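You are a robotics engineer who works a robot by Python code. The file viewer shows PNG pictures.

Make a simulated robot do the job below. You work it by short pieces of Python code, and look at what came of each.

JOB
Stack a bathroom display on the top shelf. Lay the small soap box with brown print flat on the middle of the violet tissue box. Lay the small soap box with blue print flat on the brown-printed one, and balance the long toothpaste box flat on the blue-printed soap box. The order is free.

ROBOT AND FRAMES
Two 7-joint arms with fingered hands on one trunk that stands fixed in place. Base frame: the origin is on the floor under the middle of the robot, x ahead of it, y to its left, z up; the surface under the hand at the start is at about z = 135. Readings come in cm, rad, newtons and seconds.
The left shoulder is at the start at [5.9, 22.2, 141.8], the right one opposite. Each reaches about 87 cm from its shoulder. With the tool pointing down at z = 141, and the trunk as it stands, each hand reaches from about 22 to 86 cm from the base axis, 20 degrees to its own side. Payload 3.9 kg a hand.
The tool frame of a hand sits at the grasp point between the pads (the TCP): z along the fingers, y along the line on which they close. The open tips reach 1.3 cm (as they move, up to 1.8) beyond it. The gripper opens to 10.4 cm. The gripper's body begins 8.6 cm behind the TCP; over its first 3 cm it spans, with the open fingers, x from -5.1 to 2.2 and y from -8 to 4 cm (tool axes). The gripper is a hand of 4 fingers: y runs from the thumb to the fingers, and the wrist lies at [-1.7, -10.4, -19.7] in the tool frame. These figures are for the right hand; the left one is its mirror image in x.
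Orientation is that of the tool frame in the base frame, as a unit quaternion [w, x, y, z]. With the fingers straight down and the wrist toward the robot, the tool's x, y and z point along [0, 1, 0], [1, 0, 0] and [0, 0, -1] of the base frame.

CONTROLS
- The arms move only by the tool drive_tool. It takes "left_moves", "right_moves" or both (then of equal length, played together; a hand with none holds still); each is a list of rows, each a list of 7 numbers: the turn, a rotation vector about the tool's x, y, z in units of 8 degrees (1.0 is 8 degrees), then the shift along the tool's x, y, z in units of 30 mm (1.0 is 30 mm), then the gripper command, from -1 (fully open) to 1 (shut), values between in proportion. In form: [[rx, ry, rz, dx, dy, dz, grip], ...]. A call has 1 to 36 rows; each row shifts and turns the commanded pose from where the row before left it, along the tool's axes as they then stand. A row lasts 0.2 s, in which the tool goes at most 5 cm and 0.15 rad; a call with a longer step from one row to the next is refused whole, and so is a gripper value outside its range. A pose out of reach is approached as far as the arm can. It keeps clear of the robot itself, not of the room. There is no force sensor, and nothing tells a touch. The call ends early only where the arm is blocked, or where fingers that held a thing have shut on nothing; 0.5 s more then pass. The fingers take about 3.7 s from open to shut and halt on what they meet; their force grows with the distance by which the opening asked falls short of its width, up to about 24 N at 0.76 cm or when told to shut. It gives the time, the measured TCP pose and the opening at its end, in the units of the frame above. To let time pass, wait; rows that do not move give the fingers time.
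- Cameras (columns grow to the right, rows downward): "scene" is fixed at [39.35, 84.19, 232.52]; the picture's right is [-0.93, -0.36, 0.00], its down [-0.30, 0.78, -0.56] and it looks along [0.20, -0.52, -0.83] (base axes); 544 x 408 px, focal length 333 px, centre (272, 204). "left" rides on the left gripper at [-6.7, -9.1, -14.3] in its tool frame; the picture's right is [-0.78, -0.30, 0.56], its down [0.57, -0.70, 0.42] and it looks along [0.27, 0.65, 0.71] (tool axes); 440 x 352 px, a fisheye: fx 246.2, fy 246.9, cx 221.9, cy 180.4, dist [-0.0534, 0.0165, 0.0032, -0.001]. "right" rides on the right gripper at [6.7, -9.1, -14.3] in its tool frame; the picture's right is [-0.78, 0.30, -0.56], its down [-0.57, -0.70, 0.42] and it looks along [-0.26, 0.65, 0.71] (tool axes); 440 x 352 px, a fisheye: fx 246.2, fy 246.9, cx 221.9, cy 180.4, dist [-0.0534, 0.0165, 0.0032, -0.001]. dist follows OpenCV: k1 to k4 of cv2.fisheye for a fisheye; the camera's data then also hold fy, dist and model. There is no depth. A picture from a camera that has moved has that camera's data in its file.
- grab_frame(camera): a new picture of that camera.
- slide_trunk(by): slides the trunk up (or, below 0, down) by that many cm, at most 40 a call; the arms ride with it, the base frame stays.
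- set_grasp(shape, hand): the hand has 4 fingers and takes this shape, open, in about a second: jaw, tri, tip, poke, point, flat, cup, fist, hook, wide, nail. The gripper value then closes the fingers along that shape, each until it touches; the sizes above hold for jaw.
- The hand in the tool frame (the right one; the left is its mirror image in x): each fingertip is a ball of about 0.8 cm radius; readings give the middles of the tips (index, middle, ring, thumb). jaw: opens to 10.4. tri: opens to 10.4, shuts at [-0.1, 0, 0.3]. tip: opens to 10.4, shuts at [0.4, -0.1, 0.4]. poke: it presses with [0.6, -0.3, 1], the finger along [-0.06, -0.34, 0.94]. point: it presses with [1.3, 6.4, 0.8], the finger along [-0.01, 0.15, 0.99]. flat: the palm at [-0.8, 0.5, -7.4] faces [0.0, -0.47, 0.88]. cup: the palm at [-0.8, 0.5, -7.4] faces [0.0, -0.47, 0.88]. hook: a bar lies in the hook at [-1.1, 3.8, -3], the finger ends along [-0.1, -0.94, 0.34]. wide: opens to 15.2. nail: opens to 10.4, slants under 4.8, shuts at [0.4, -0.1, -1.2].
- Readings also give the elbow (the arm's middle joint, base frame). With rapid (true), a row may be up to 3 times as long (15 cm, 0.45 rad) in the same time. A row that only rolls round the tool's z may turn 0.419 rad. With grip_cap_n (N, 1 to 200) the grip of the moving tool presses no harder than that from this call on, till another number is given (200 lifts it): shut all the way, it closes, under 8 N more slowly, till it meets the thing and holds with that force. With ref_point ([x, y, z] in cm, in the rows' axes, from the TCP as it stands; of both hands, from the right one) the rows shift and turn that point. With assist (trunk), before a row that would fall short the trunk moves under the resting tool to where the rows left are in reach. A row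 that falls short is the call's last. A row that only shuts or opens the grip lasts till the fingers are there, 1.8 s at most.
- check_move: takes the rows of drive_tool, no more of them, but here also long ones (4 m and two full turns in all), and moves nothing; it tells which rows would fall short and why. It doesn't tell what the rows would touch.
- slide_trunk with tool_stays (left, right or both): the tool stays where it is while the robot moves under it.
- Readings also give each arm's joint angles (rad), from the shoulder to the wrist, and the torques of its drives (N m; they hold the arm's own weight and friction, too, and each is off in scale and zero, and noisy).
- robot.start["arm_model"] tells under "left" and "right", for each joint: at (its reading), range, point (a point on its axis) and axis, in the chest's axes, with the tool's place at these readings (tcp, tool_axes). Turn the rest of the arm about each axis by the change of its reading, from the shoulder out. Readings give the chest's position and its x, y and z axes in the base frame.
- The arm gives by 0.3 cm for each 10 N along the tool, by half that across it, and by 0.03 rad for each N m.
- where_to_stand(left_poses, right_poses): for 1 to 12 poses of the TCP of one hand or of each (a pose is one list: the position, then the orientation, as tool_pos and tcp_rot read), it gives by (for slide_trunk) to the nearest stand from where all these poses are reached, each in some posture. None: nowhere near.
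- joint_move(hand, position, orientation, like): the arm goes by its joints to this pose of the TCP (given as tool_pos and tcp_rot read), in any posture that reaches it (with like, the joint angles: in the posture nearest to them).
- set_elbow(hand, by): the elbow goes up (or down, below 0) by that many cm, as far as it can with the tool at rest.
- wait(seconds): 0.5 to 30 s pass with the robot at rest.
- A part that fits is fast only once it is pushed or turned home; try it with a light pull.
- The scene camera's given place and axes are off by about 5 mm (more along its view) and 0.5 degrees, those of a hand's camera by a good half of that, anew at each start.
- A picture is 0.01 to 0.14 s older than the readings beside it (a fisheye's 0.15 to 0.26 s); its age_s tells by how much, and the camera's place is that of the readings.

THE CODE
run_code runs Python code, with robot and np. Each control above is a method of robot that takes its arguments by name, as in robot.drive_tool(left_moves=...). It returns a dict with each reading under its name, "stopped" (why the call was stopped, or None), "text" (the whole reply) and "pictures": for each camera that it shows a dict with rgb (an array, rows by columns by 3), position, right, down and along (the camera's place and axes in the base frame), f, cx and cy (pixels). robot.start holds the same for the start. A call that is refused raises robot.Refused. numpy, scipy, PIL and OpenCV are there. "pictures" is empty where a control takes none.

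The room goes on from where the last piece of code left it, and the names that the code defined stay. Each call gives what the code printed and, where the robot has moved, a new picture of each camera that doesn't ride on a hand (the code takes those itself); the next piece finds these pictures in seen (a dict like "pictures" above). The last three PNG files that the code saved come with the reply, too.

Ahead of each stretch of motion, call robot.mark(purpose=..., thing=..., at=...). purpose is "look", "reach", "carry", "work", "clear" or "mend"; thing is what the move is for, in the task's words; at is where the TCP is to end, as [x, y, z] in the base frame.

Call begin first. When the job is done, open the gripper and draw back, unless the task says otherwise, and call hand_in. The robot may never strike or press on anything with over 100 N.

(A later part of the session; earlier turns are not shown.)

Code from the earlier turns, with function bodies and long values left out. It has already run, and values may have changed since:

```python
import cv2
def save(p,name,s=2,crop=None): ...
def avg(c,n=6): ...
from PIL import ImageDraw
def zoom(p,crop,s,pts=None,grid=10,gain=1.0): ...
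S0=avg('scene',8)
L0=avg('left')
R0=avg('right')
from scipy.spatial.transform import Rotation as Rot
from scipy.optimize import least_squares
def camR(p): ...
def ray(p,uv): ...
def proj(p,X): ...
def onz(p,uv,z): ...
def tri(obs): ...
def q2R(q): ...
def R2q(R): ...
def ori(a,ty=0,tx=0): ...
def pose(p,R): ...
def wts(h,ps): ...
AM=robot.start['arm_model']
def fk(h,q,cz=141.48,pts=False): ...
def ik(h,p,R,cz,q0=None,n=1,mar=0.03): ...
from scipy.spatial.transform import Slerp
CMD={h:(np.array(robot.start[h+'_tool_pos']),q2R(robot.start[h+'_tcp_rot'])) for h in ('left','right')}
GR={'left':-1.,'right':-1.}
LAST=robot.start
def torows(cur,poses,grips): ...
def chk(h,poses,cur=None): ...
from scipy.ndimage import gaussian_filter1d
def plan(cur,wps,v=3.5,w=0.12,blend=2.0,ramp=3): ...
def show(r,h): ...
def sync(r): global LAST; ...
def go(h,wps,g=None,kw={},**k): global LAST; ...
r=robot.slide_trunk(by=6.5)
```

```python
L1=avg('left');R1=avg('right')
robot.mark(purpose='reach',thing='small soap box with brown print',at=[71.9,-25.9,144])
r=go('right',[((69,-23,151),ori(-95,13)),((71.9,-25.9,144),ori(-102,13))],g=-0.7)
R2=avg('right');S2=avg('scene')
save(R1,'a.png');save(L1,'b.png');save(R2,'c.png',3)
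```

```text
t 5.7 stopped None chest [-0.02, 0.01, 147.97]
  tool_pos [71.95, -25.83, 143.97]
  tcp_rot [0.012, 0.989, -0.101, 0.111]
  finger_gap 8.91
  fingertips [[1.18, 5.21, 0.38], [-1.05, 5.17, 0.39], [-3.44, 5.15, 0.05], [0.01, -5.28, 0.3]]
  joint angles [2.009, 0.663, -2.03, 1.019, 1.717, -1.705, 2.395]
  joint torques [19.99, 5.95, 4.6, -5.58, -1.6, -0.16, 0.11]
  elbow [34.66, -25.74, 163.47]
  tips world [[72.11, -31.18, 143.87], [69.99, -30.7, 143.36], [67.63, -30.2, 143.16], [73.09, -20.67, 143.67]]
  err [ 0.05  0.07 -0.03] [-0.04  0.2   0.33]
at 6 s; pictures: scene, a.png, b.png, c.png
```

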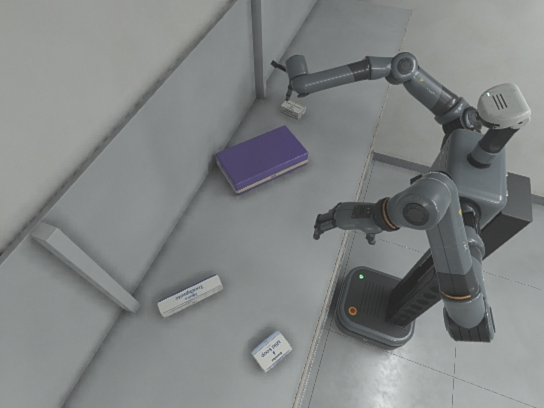

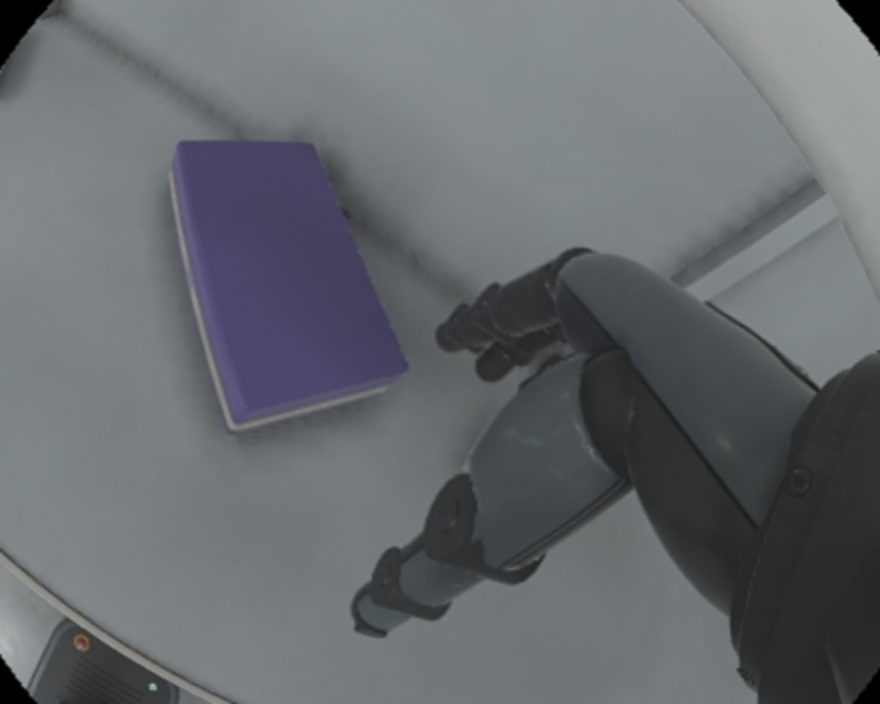

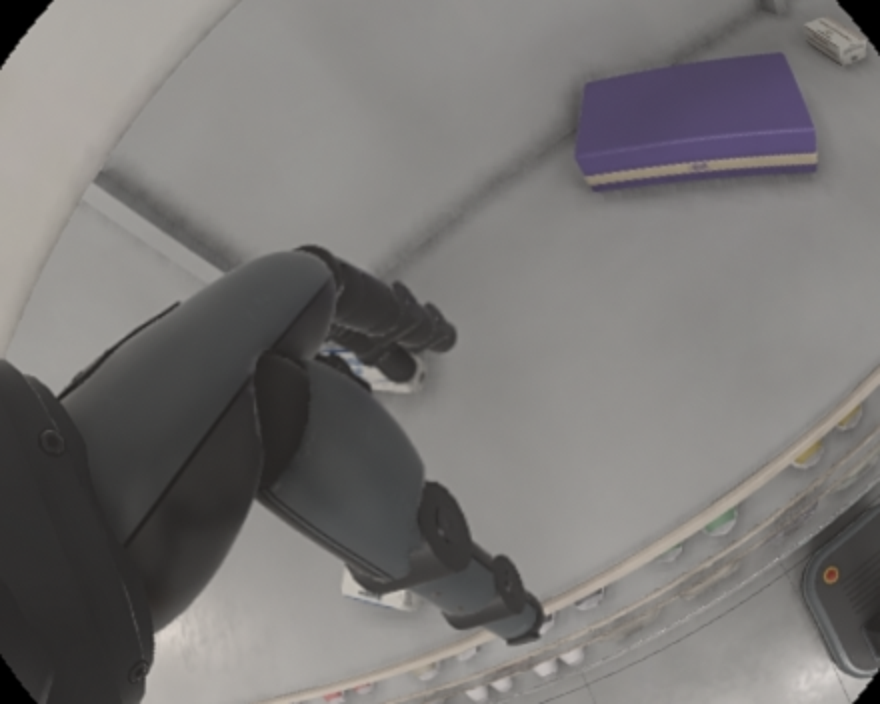

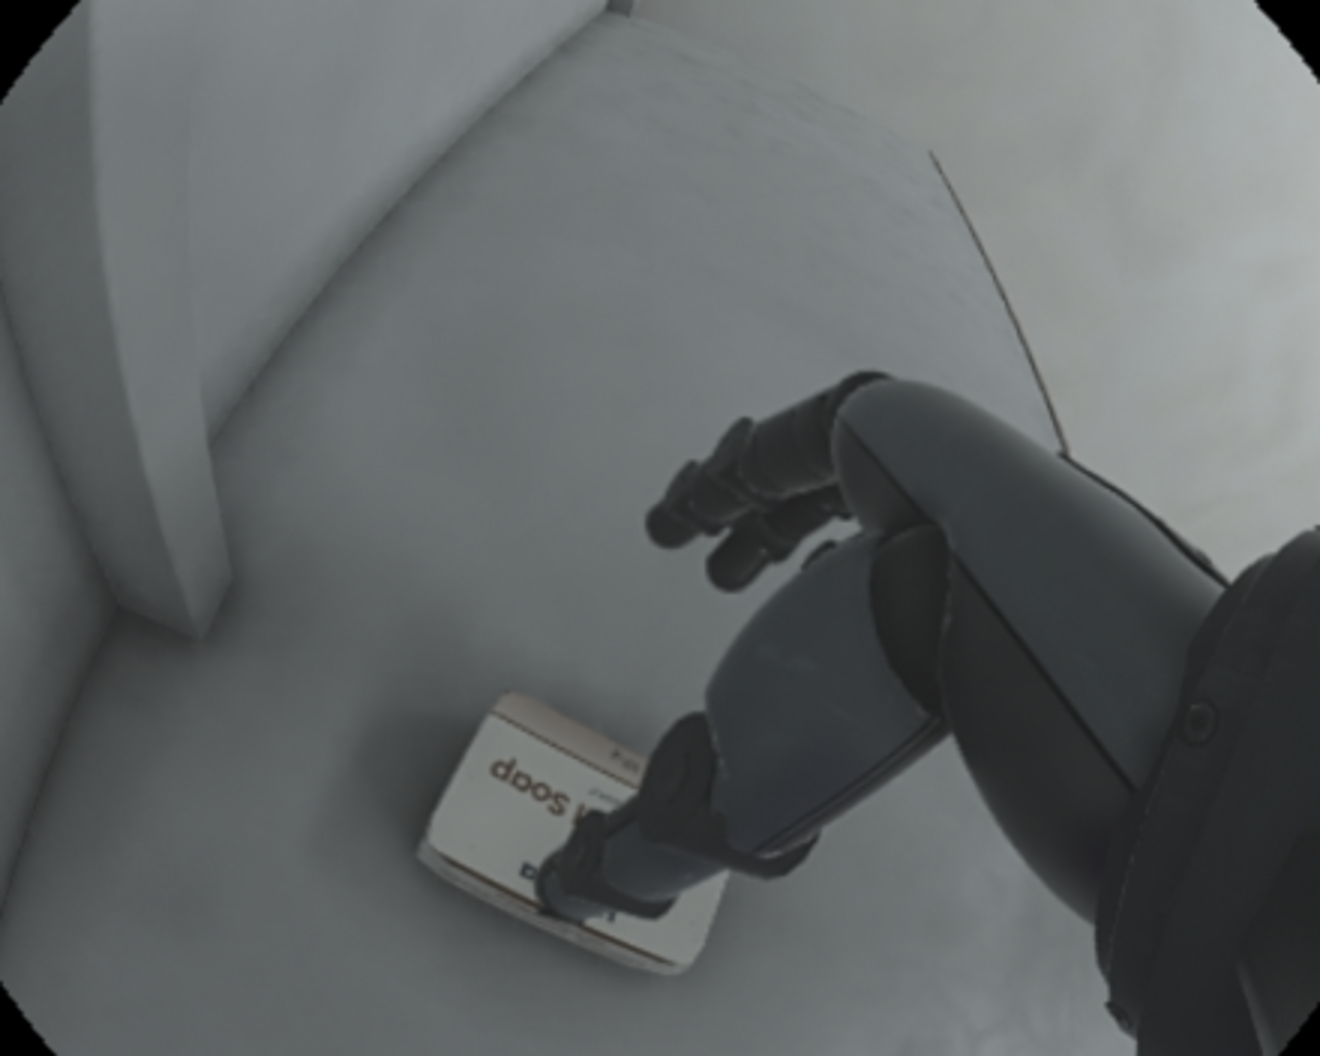

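```python
tipsW=lambda r,h: q2R(r[h+'_tcp_rot']).apply(r[h+'_fingertips'])+r[h+'_tool_pos']
rR2=r
zoom(R2,(130,150,270,335),7,pts=proj(R2,tipsW(r,'right')),gain=1.6).save('a.png')
zoom(L1,(280,0,440,100),8,gain=1.2).save('b.png')
zoom(R1,(75,60,215,225),7,gain=1.2).save('c.png')
```

```text
at 6 s; pictures: a.png, b.png, c.png
```

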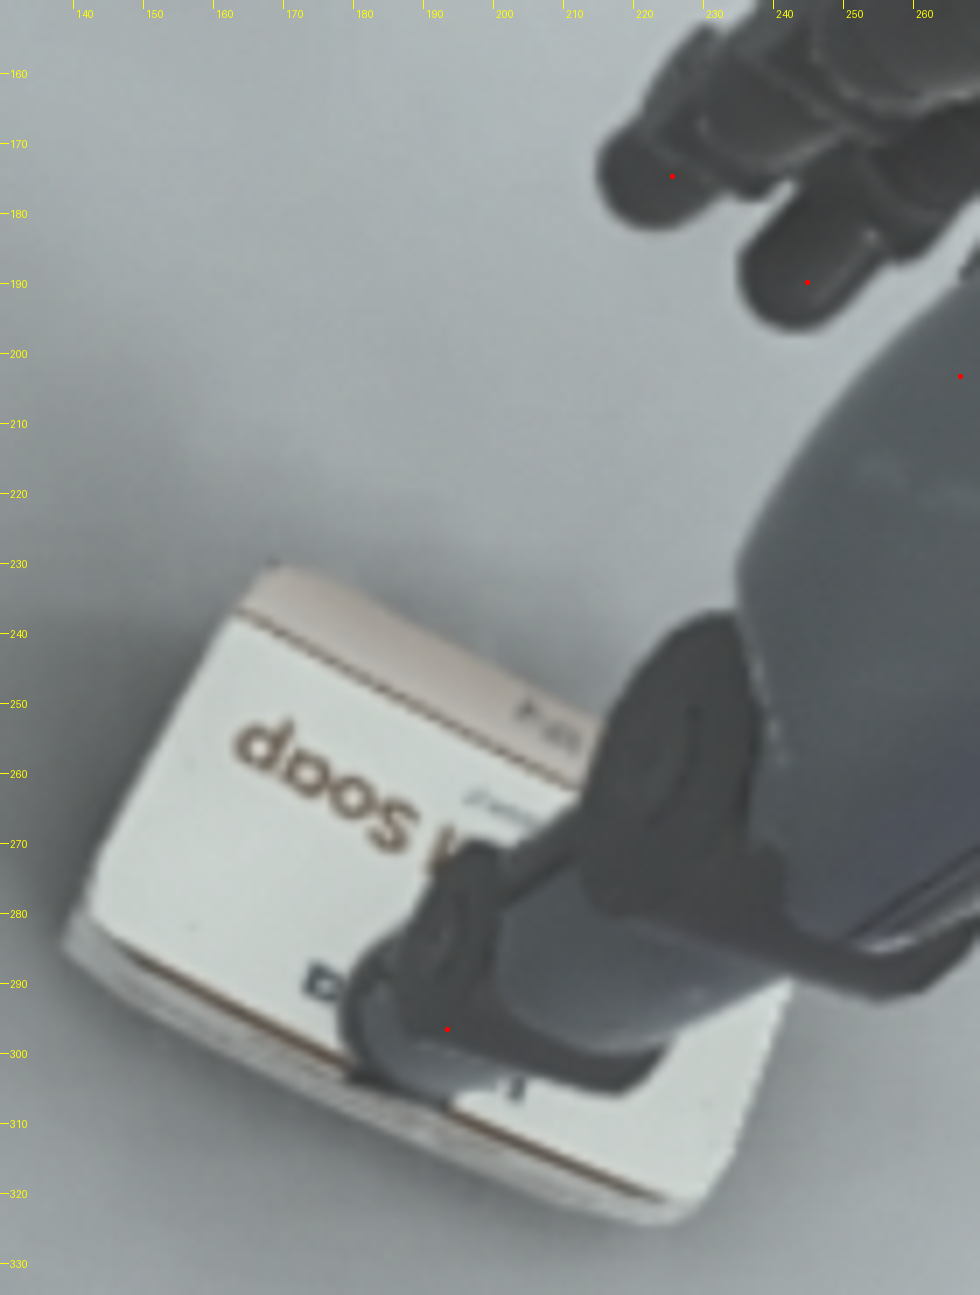

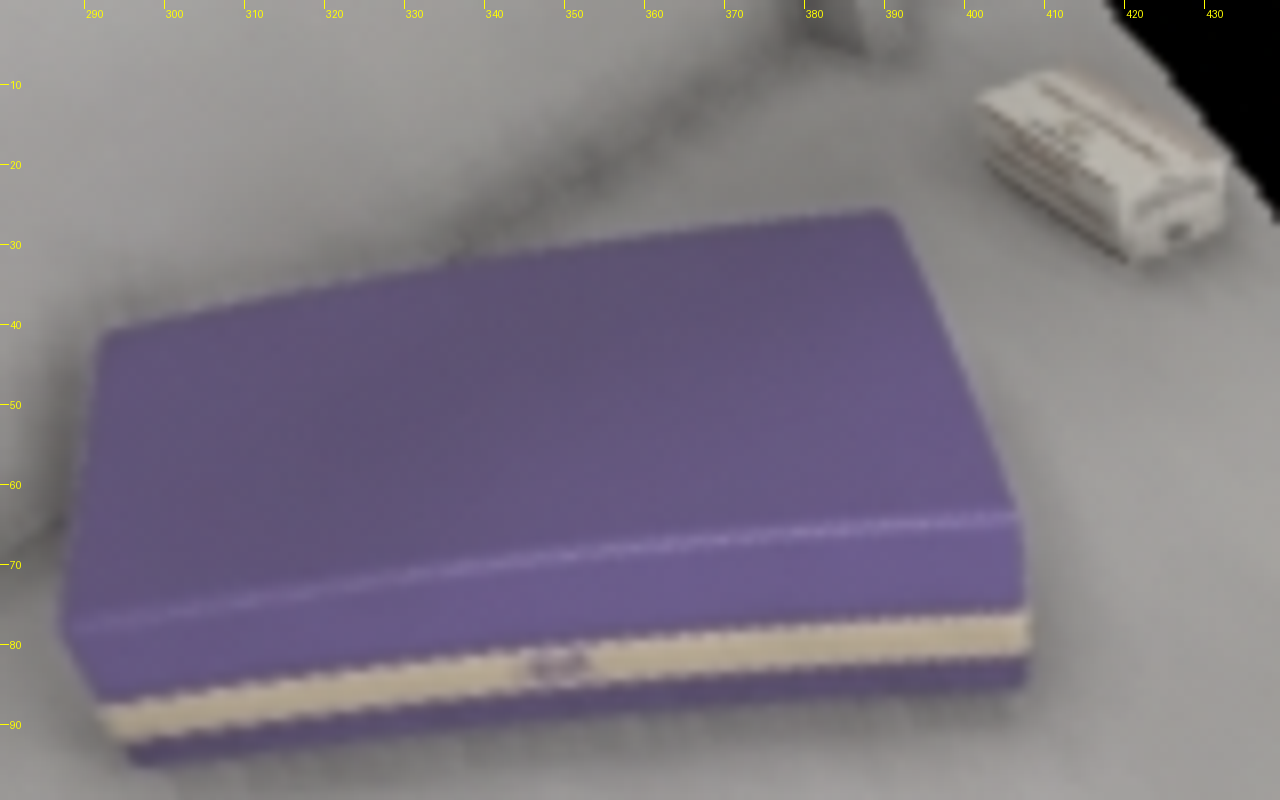

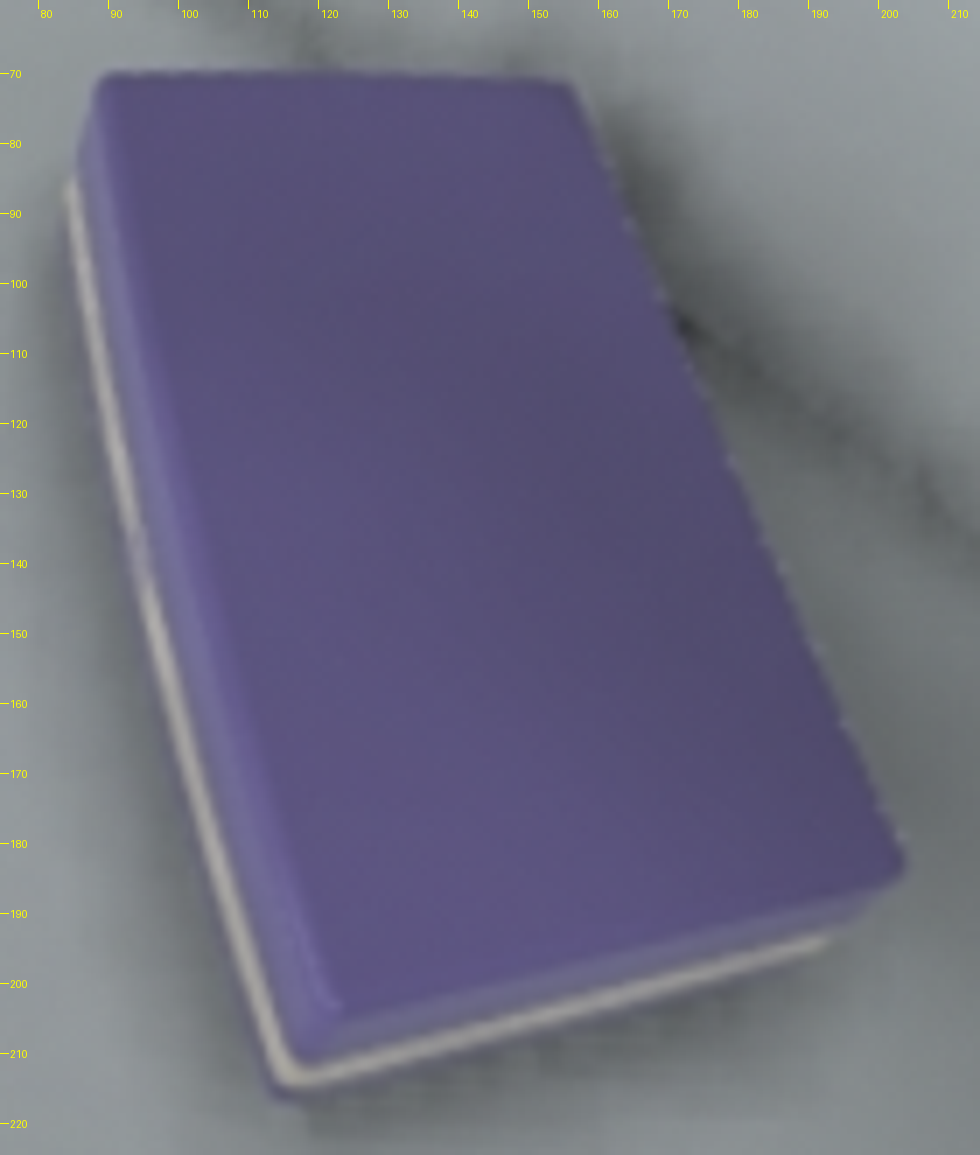

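```python
for p,c in [(S0,'scene'),(S2,'scene'),(L0,'left'),(L1,'left'),(R0,'right'),(R1,'right'),(R2,'right')]: p['cam']=c
_avg=avg
def avg(c,n=5):
    p=_avg(c,n);p['cam']=c;return p
CAL={c:np.zeros(6) for c in ('scene','left','right')}
def cal(p,C=None):
    e=(C or CAL)[p['cam']];R=camR(p);q=dict(p);q['position']=p['position']+R@e[:3]
    R2_=R@cv2.Rodrigues(np.radians(e[3:]))[0];q['right'],q['down'],q['along']=R2_.T;return q
def corner(b,c):
    a=np.radians(b[2]);return np.array([b[0]+c[0]*b[3]/2*np.cos(a)-c[1]*b[4]/2*np.sin(a),b[1]+c[0]*b[3]/2*np.sin(a)+c[1]*b[4]/2*np.cos(a),b[6]+c[2]*b[5]])
A,B,C,D=(1,1,1),(1,-1,1),(-1,-1,1),(-1,1,1);Ab,Bb,Cb,Db=(1,1,0),(1,-1,0),(-1,-1,0),(-1,1,0)
OBS=[]
def add(n,p,d,s=0.7):
    for c,uv in d.items(): OBS.append((n,p,c,np.array(uv,float),s))
add('tis',S0,{A:(235.3,184.2),B:(215,153),C:(284.5,124),D:(308,152),Ab:(237,195.5),Db:(307,163.5)})
add('tis',L0,{A:(275.5,58.5),B:(282,24),C:(386,4.5),D:(404.5,40),Ab:(286.5,78.8),Db:(407,65.3)})
add('tis',R0,{A:(96,45.7),B:(167.5,51),D:(131,189.5),Db:(121,205.5)})
add('tis',L1,{A:(286.5,78.3),B:(292,40.7),C:(390.7,25.2),D:(407,64),Ab:(296,96),Db:(408.3,85.7)})
add('tis',R1,{A:(88.5,69.5),B:(156.2,71),C:(205,184),D:(121.5,206),Db:(113.5,217.7)})
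add('brown',S0,{A:(280.2,105),B:(287.5,97.5),C:(305.7,105),D:(298.3,113.2),Ab:(280,111.5),Db:(297.8,119.7)})
add('brown',L1,{A:(401.3,11.5),B:(411.5,7.3),C:(433.5,19),D:(419.5,23.5),Db:(421.3,33),Cb:(433,27),Ab:(402.5,20.3)},1)
add('brown',R2,{A:(140.5,281),B:(168.3,228),D:(230,324.5),Ab:(137.5,286)},1.2)
add('blue',S0,{A:(264.7,372.5),B:(250.2,352),C:(277.3,329.3),D:(292,348.3)})
PTS=[(R2,tipsW(rR2,'right')[0],(223,174.2),1),(R2,tipsW(rR2,'right')[1],(243,188.8),1)]
BOX={'tis':np.array([72.1,8.4,50.4,29.4,16.5,7,135.3]),'brown':np.array([71.9,-25.9,-12,9.1,6.1,3,135.3]),'blue':np.array([45.6,68.5,59.7,9.2,6.2,3,135.3])}
def ba(verbose=True):
    global Z0
    names=list(BOX)
    def unpack(x):
        C={c:x[6*i:6*i+6] for i,c in enumerate(CAL)};return C,{n:np.r_[x[19+6*i:25+6*i],x[18]] for i,n in enumerate(names)}
    def f(x):
        C,Bx=unpack(x);res=[];cc={}
        for n,p,c,uv,s in OBS:
            if id(p) not in cc: cc[id(p)]=cal(p,C)
            res.append((proj(cc[id(p)],corner(Bx[n],c))[0]-uv)/s)
        for p,X,uv,s in PTS: res.append((proj(cal(p,C),X)[0]-uv)/s)
        for c in C: res.append(C[c]/(0.5 if c=='scene' else 0.28))
        res.append([(Bx['blue'][5]-Bx['brown'][5])/0.5])
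        return np.concatenate(res)
    x0=np.r_[np.concatenate([CAL[c] for c in CAL]),BOX['tis'][6],np.concatenate([BOX[n][:6] for n in names])]
    s=least_squares(f,x0,loss='soft_l1',f_scale=1.5);C,Bx=unpack(s.x);CAL.update(C);BOX.update(Bx);Z0=s.x[18]
    sd=np.sqrt(np.diag(np.linalg.inv(s.jac.T@s.jac)));_,Bs=unpack(sd)
    print('rms',np.sqrt(np.mean(s.fun**2)),CAL)
    for n in names: print(n,BOX[n],'+-',Bs[n])
    for i,o in enumerate(OBS):
        if np.abs(s.fun[2*i:2*i+2]).max()>1.8: print(o[0],o[1]['cam'],o[2],s.fun[2*i:2*i+2]*o[4])
ba()
def wire(im,p,crop,s,b,col='red',T=None):
    d=ImageDraw.Draw(im);q=cal(p)
    for c1,c2 in [(A,B),(B,C),(C,D),(D,A),(Ab,Bb),(Bb,Cb),(Cb,Db),(Db,Ab),(A,Ab),(B,Bb),(C,Cb),(D,Db)]:
        X=np.linspace(corner(b,c1),corner(b,c2),10)
        if T is not None: X=T(X)
        uv=(proj(q,X)-crop[:2]+.5)*s;d.line([tuple(x) for x in uv],fill=col if c1[2] and c2[2] else 'cyan')
    return im
def vw(p,crop,s,bs,name,gain=1.3,T=None,pts=None):
    im=zoom(p,crop,s,gain=gain,pts=None if pts is None else proj(cal(p),pts))
    for b in bs: wire(im,p,crop,s,b,T=T)
    im.save(name)
vw(R2,(130,215,260,335),7,[BOX['brown']],'a.png');vw(S2,(260,50,320,130),12,[BOX['brown']],'b.png',pts=tipsW(rR2,'right'))
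```

```text
rms 0.5809512484080962 {'scene': array([-0.07,  0.25, -0.16, -0.42, -0.06,  0.25]), 'left': array([-0.01,  0.  ,  0.32, -0.25, -0.32, -0.16]), 'right': array([ 0.23,  0.03,  0.17, -0.07, -0.05, -0.08])}
tis [ 72.55   8.52  50.7   29.82  16.76   6.65 134.87] +- [0.17 0.13 0.26 0.15 0.14 0.12 0.25]
brown [ 71.22 -23.73 -13.69   9.     5.91   3.17 134.87] +- [0.1  0.13 0.74 0.14 0.15 0.19 0.25]
blue [ 45.56  69.52  59.43   9.18   6.19   3.17 134.87] +- [0.37 0.34 0.95 0.19 0.18 0.54 0.25]
at 6 s; pictures: a.png, b.png
```

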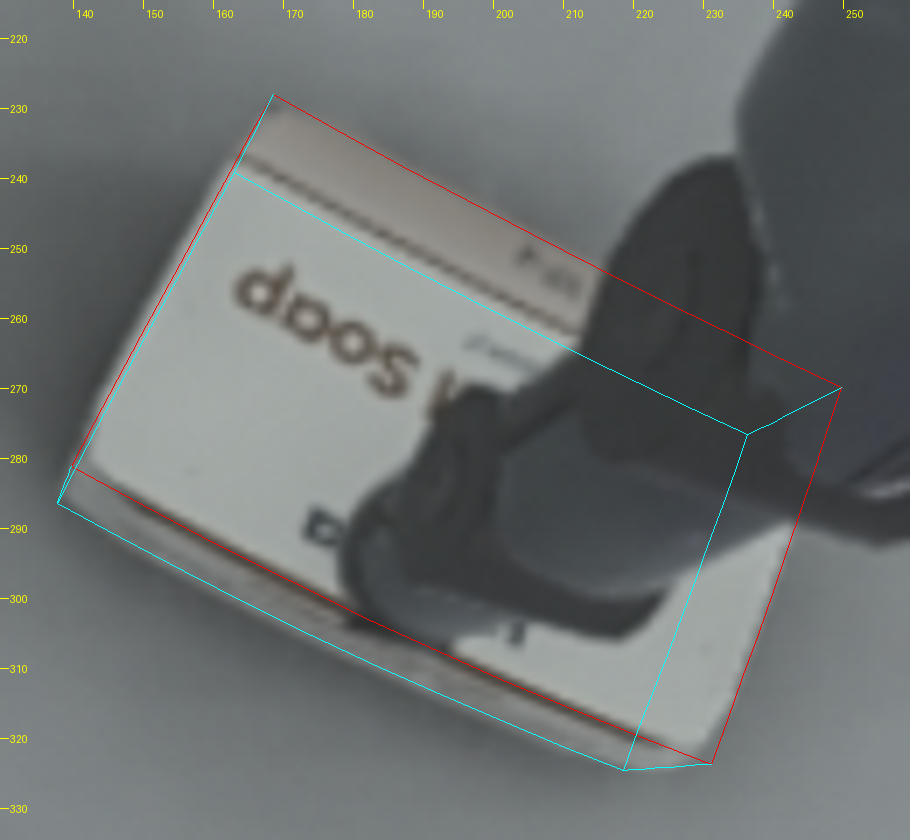

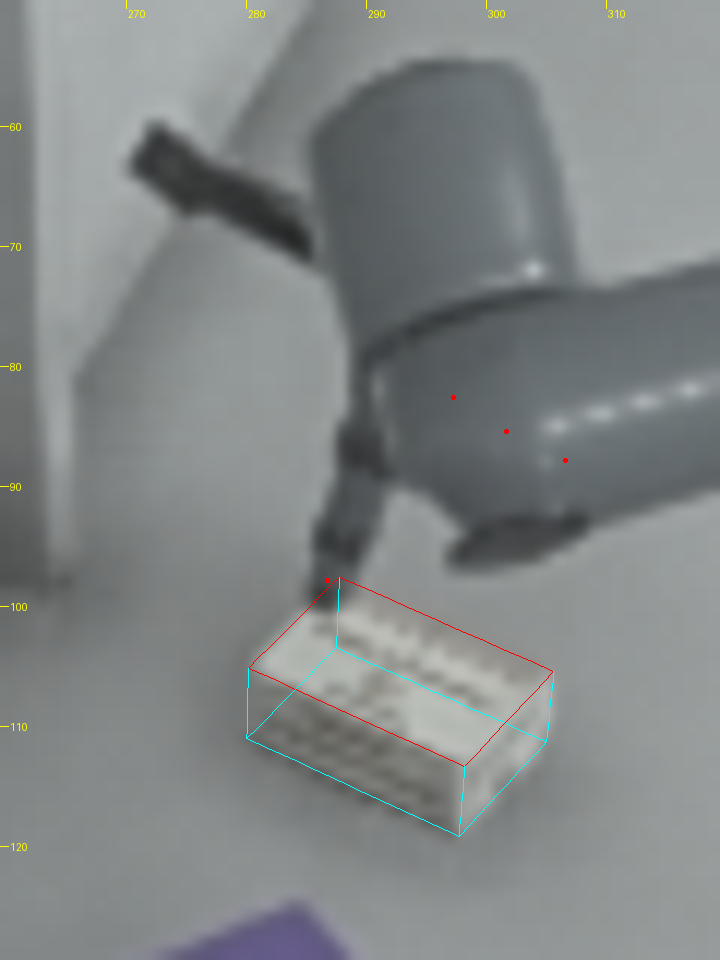

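```python
def grip(h,g,cap=None,n=1):
    global LAST
    kw={} if cap is None else {'grip_cap_n':cap}
    r=robot.drive_tool(**{h+'_moves':[[0,0,0,0,0,0,g]]*n},**kw);GR[h]=g;LAST=r;show(r,h);return r
Rg=ori(-103.6,13)
robot.mark(purpose='reach',thing='small soap box with brown print',at=[71.6,-23.83,137.0])
r=go('right',[((71.6,-23.83,141.3),Rg),((71.6,-23.83,137.0),Rg)],v=2,blend=1,ramp=2)
R3=avg('right');vw(R3,(140,140,330,320),5,[BOX['brown']],'a.png',pts=tipsW(r,'right'))
if not r['stopped']:
    r=grip('right',1,cap=12)
    rG=r;R4=avg('right');vw(R4,(140,140,330,320),5,[BOX['brown']],'b.png',pts=tipsW(r,'right'))
```

```text
t 7.6 stopped None chest [0.09, 0.01, 148.03]
  tool_pos [71.76, -23.73, 136.98]
  tcp_rot [0.013, 0.987, -0.114, 0.111]
  finger_gap 8.91
  fingertips [[1.18, 5.21, 0.38], [-1.05, 5.17, 0.39], [-3.44, 5.15, 0.05], [0.01, -5.28, 0.3]]
  joint angles [1.932, 0.62, -2.047, 1.082, 1.723, -1.641, 2.541]
  joint torques [20.02, 6.48, 4.97, -5.29, -1.48, -0.23, 0.11]
  elbow [35.93, -24.95, 161.06]
  tips world [[71.77, -29.08, 136.87], [69.67, -28.55, 136.37], [67.33, -27.98, 136.17], [73.04, -18.61, 136.69]]
  err [ 0.16  0.1  -0.02] [0.02 0.16 0.42]
t 9.7 stopped None chest [0.1, -0.01, 148.02]
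  tool_pos [71.81, -23.72, 136.97]
  tcp_rot [0.013, 0.987, -0.114, 0.111]
  finger_gap 5.53
  fingertips [[0.95, 3.5, 0.32], [-1.1, 3.46, 0.4], [-3.32, 3.5, -0.02], [-0.03, -3.83, 0.32]]
  joint angles [1.932, 0.618, -2.046, 1.079, 1.723, -1.641, 2.539]
  joint torques [19.64, 5.94, 5.4, -5.69, -1.55, -0.49, 0.04]
  elbow [35.93, -25.24, 160.9]
  tips world [[71.98, -27.36, 136.87], [70.06, -26.86, 136.34], [67.86, -26.39, 136.25], [72.72, -20.0, 136.65]]
  err [ 0.21  0.11 -0.03] [0.02 0.16 0.42]
at 10 s; pictures: scene, a.png, b.png
```

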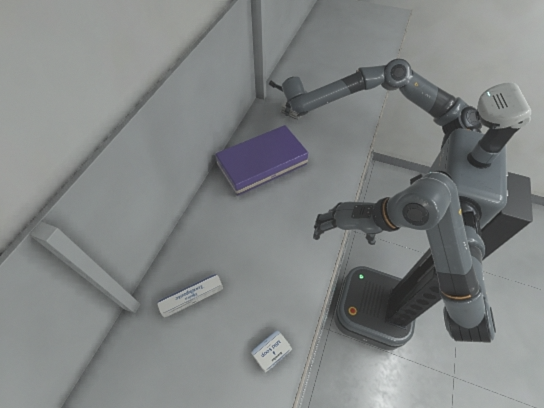

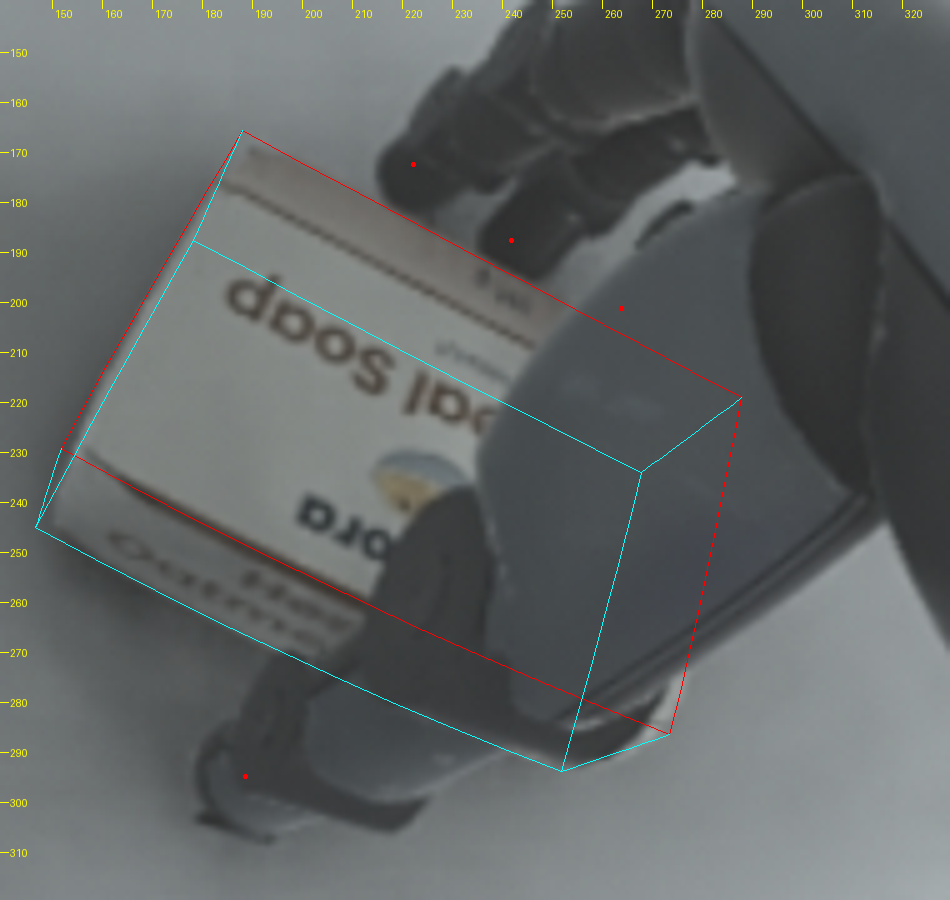

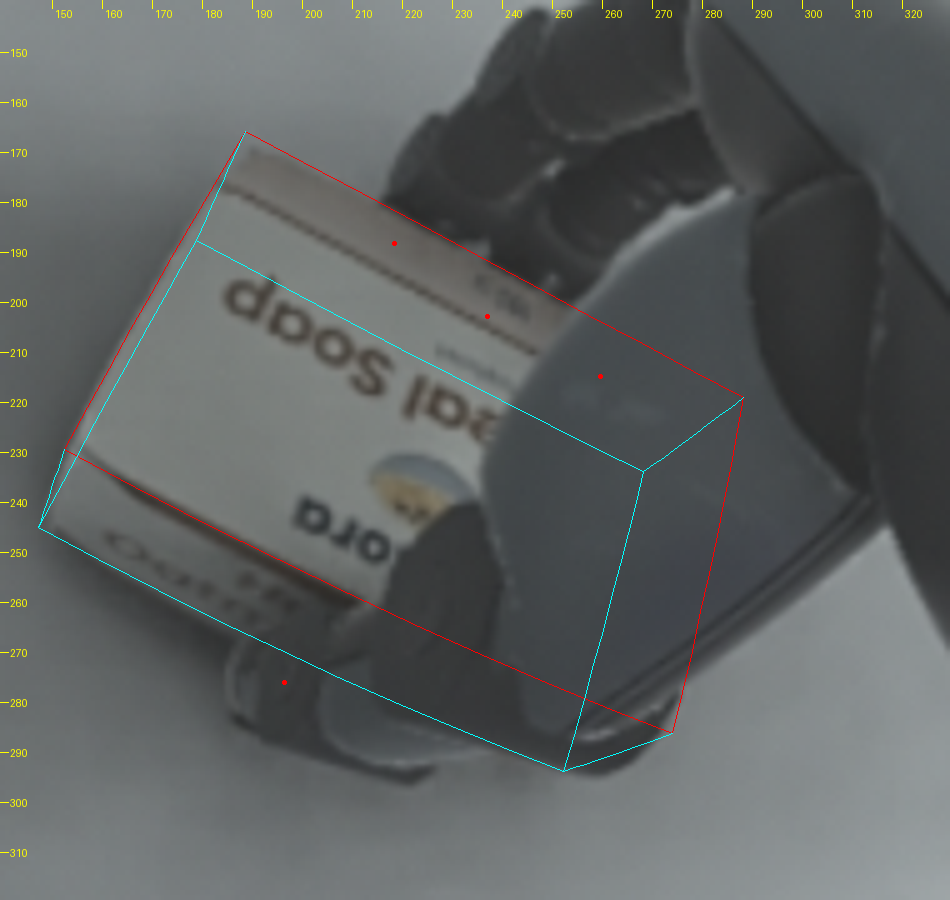

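```python
def place_pose(rg,h,b,xy,yaw,zb):
    dR=Rot.from_euler('z',yaw-b[2],degrees=True)
    return np.r_[xy,zb]+dR.apply(np.array(rg[h+'_tool_pos'])-[b[0],b[1],b[6]]),dR
def held(rg,r,h):
    return lambda X:(q2R(r[h+'_tcp_rot'])*q2R(rg[h+'_tcp_rot']).inv()).apply(X-rg[h+'_tool_pos'])+r[h+'_tool_pos']
tb=BOX['tis'];pp,dR=place_pose(rG,'right',BOX['brown'],tb[:2],tb[2],tb[5]+tb[6]);Rp=dR*Rg;print(pp)
wps=[((71.6,-23,146.5),ori(-101,13)),((72,-10,148),ori(-75,13)),(pp+[0,-1,4],Rp),(pp+[0,0,1.3],Rp)]
t=chk('right',plan(CMD['right'],wps,v=3,w=0.11)+[(pp,Rp),(pp+[0,0,6],Rp)]);print(t)
if t.startswith('every'):
    robot.mark(purpose='carry',thing='small soap box with brown print',at=pp.tolist())
    r=go('right',wps,v=3,w=0.11);r5=r
    R5=avg('right');S5=avg('scene');L5=avg('left')
    for p,crop,s,n in [(R5,(0,60,400,352),3,'a.png'),(S5,(205,100,330,205),8,'b.png'),(L5,(280,0,440,100),8,'c.png')]:
        im=zoom(p,crop,s,gain=1.3);wire(im,p,crop,s,BOX['tis']);wire(im,p,crop,s,BOX['brown'],T=held(rG,r,'right'));im.save(n)
```

```text
[ 72.79   9.05 143.62]
every row is in reach
right fingertips at the last pose, as now bent (base frame): [[76.2, 7.6, 149.4], [74.9, 6.0, 148.9], [73.5, 4.3, 148.8], [69.9, 11.5, 149.3]]
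t 13.9 stopped None chest [0.05, 0.01, 148.16]
  tool_pos [72.81, 9.17, 144.81]
  tcp_rot [-0.048, 0.896, 0.429, 0.103]
  finger_gap 5.53
  fingertips [[0.95, 3.5, 0.32], [-1.1, 3.46, 0.4], [-3.19, 3.36, 0.08], [-0.03, -3.83, 0.32]]
  joint angles [2.061, 0.206, -1.801, 0.843, 1.618, -1.319, 1.798]
  joint torques [19.51, 10.29, 4.74, -5.37, -1.66, 0.27, 0.09]
  elbow [34.23, -12.34, 161.68]
  tips world [[76.16, 7.75, 144.72], [74.89, 6.23, 144.18], [73.49, 4.66, 144.02], [69.85, 11.61, 144.48]]
  err [ 0.02  0.12 -0.11] [-0.05 -0.14  0.37]
at 14 s; pictures: scene, a.png, b.png, c.png
```

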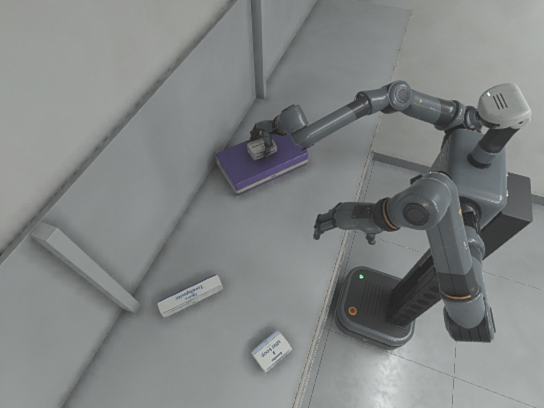

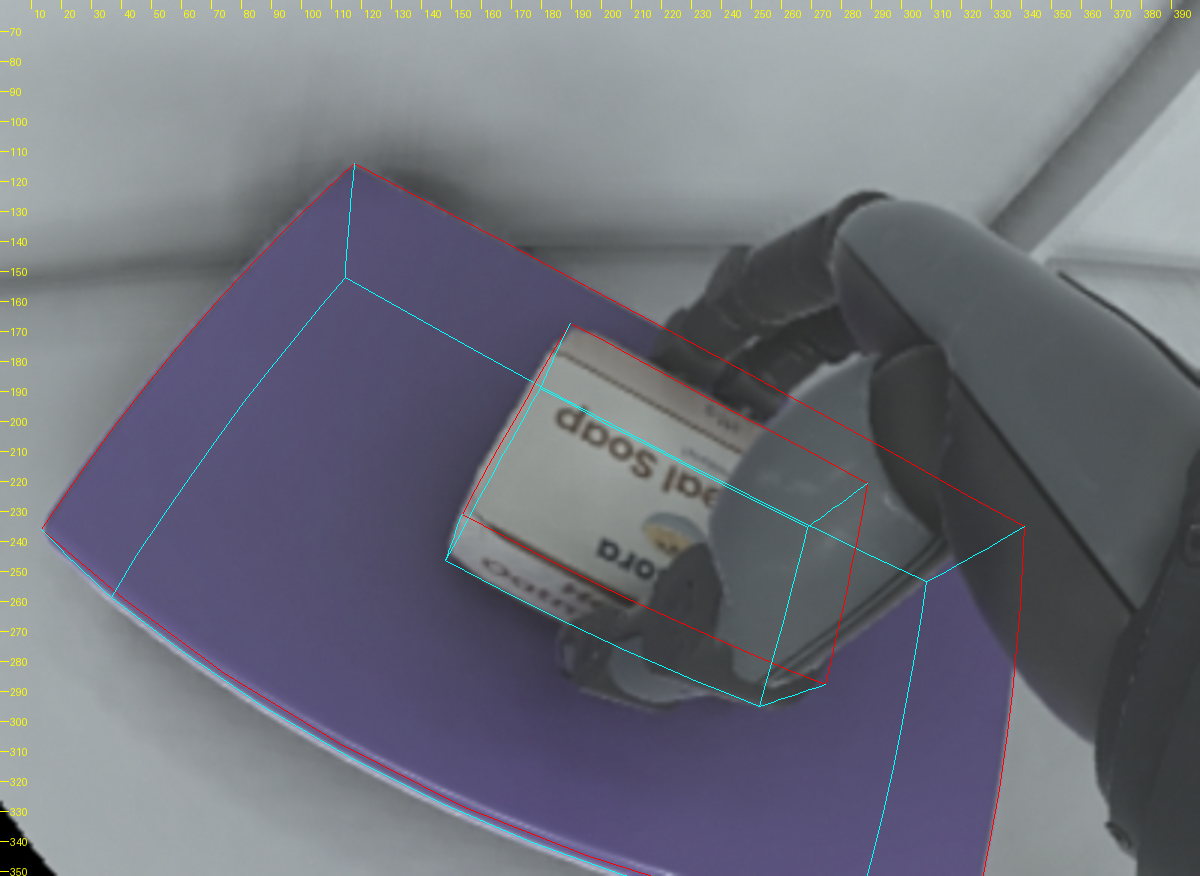

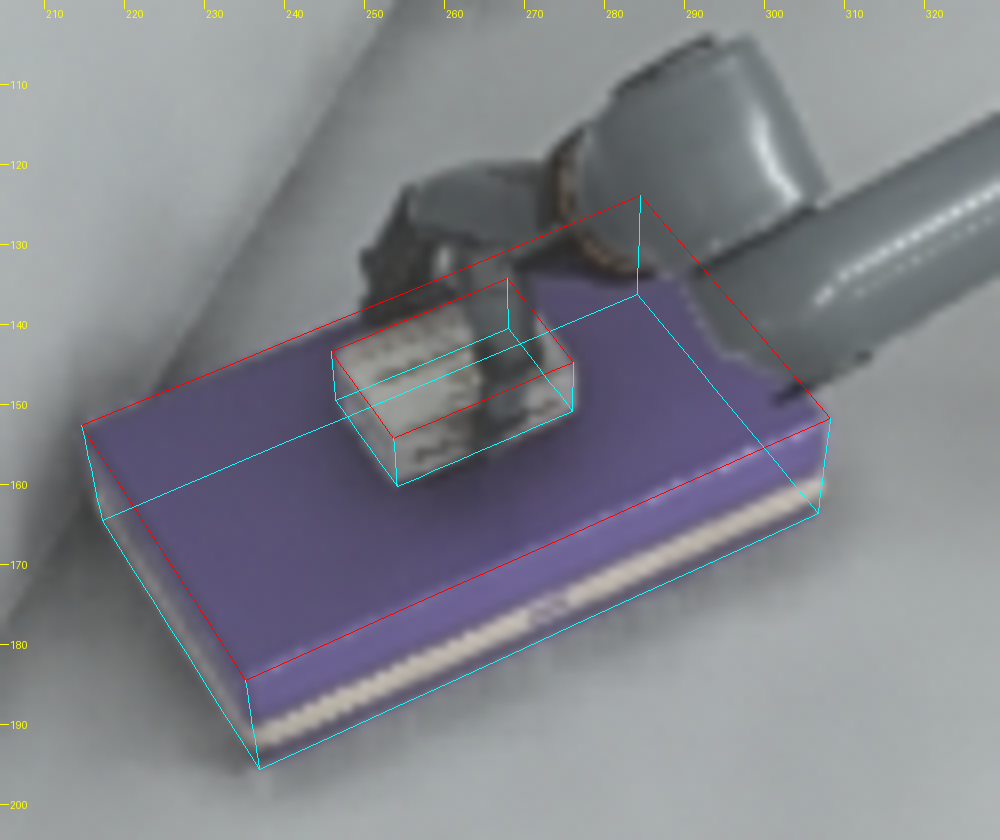

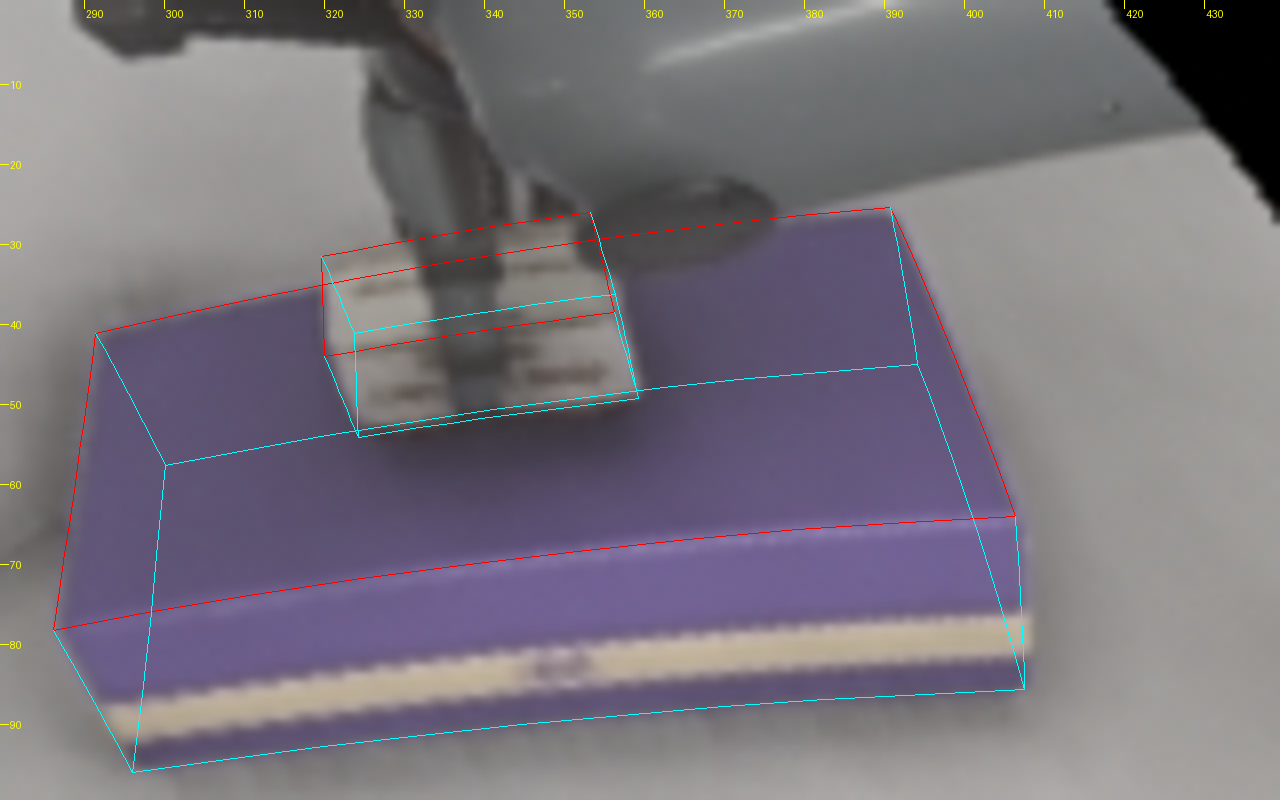

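```python
r=go('right',[(pp+[0,-0.1,-0.02],Rp)],v=0.6,ramp=2);r6=r
R6=avg('right')
def shift(p,q,box):
    a=cv2.cvtColor(p['rgb'].astype(np.float32),cv2.COLOR_RGB2GRAY)[box[1]:box[3],box[0]:box[2]];b=cv2.cvtColor(q['rgb'].astype(np.float32),cv2.COLOR_RGB2GRAY)
    W=np.array([[1,0,box[0]],[0,1,box[1]]],np.float32)
    try:
        c,W=cv2.findTransformECC(a,b,W,cv2.MOTION_TRANSLATION);return W[:,2]-box[:2],round(c,3)
    except Exception as e: return None
print(shift(R4,R5,(183,190,228,225)),shift(R5,R6,(183,190,228,225)))
zoom(R6,(120,130,330,320),5,gain=1.4).save('a.png')
```

```text
t 15.2 stopped None chest [-0.09, 0.1, 148.1]
  tool_pos [72.81, 8.86, 143.76]
  tcp_rot [-0.047, 0.897, 0.428, 0.104]
  finger_gap 5.54
  fingertips [[0.95, 3.5, 0.32], [-1.1, 3.46, 0.4], [-3.19, 3.36, 0.08], [0.06, -3.82, 0.33]]
  joint angles [2.049, 0.222, -1.808, 0.88, 1.602, -1.304, 1.824]
  joint torques [16.01, 8.71, 4.16, -3.65, -0.82, 0.08, 0.08]
  elbow [34.41, -12.83, 161.62]
  tips world [[76.16, 7.43, 143.68], [74.88, 5.92, 143.14], [73.48, 4.34, 142.97], [69.93, 11.37, 143.43]]
  err [ 0.02 -0.09  0.16] [-0.09 -0.27  0.2 ]
(array([0.24, 0.11]), 0.977) (array([-0.77, -0.89]), 0.991)
at 15 s; pictures: scene, a.png
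```

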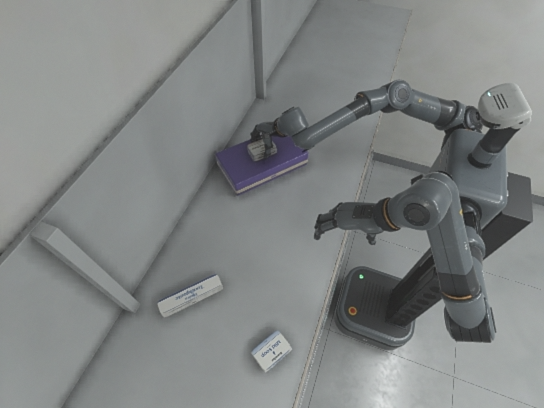

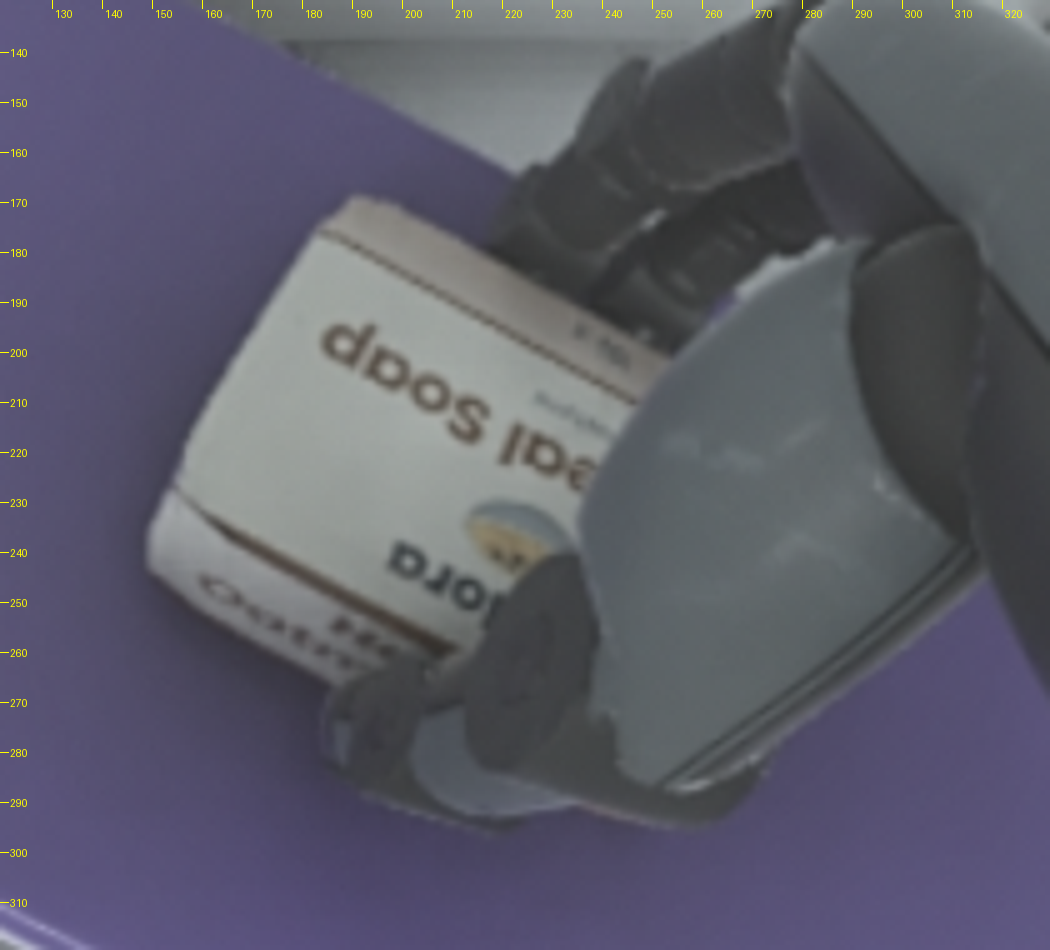

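```python
robot.mark(purpose='clear',thing='small soap box with brown print',at=[56,-24,154])
r=grip('right',-0.6)
p0=CMD['right'][0]
wps=[(p0+[-0.5,-0.5,7.5],Rp),((56,-24,154),ori(5,0))]
t=chk('right',plan(CMD['right'],wps));print(t)
if t.startswith('every') and r['right_finger_gap']>7.5:
    r=go('right',wps)
    R7=avg('right');S7=avg('scene');L7=avg('left')
    b1=BOX['brown'].copy();b1[:3]=tb[:3];b1[6]=141.7
    vw(R7,(20,60,200,220),6,[tb,b1],'a.png');vw(S7,(205,100,330,205),8,[tb,b1],'b.png');vw(L7,(280,0,440,100),8,[tb,b1],'c.png')
```

```text
t 16.9 stopped None chest [-0.06, 0.1, 148.1]
  tool_pos [72.89, 8.75, 143.54]
  tcp_rot [-0.046, 0.896, 0.429, 0.102]
  finger_gap 8.4
  fingertips [[1.05, 4.95, 0.39], [-1.04, 4.89, 0.4], [-3.33, 5.25, -0.02], [0.01, -5.09, 0.3]]
  joint angles [2.047, 0.22, -1.81, 0.885, 1.599, -1.304, 1.829]
  joint torques [17.15, 8.93, 4.79, -4.93, -0.94, 0.11, 0.02]
  elbow [34.69, -12.74, 161.26]
  tips world [[77.44, 6.51, 143.42], [76.12, 4.96, 142.94], [74.94, 2.92, 142.85], [68.98, 12.0, 143.22]]
  err [ 0.1  -0.2  -0.06] [-0.3  -0.13  0.35]
every row is in reach
right fingertips at the last pose, as now bent (base frame): [[60.9, -22.5, 153.6], [61.1, -24.7, 153.6], [61.7, -27.0, 154.0], [51.0, -24.5, 153.7]]
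t 20.6 stopped None chest [-0.12, 0.13, 147.95]
  tool_pos [56.1, -24.01, 154.03]
  tcp_rot [0.001, 0.675, 0.737, 0.001]
  finger_gap 8.42
  fingertips [[1.05, 4.95, 0.39], [-1.12, 4.95, 0.44], [-3.37, 4.89, 0.14], [0.01, -5.09, 0.3]]
  joint angles [2.271, 1.599, -1.78, 2.018, 1.724, -1.213, 0.78]
  joint torques [10.55, -2.14, 8.97, -4.49, -1.19, 0.51, 0.05]
  elbow [16.79, -44.9, 165.04]
  tips world [[60.94, -22.53, 153.65], [61.13, -24.69, 153.6], [61.27, -26.94, 153.9], [51.03, -24.45, 153.72]]
  err [ 0.1  -0.01  0.03] [ 0.01 -0.16  0.03]
at 21 s; pictures: scene, a.png, b.png, c.png
```

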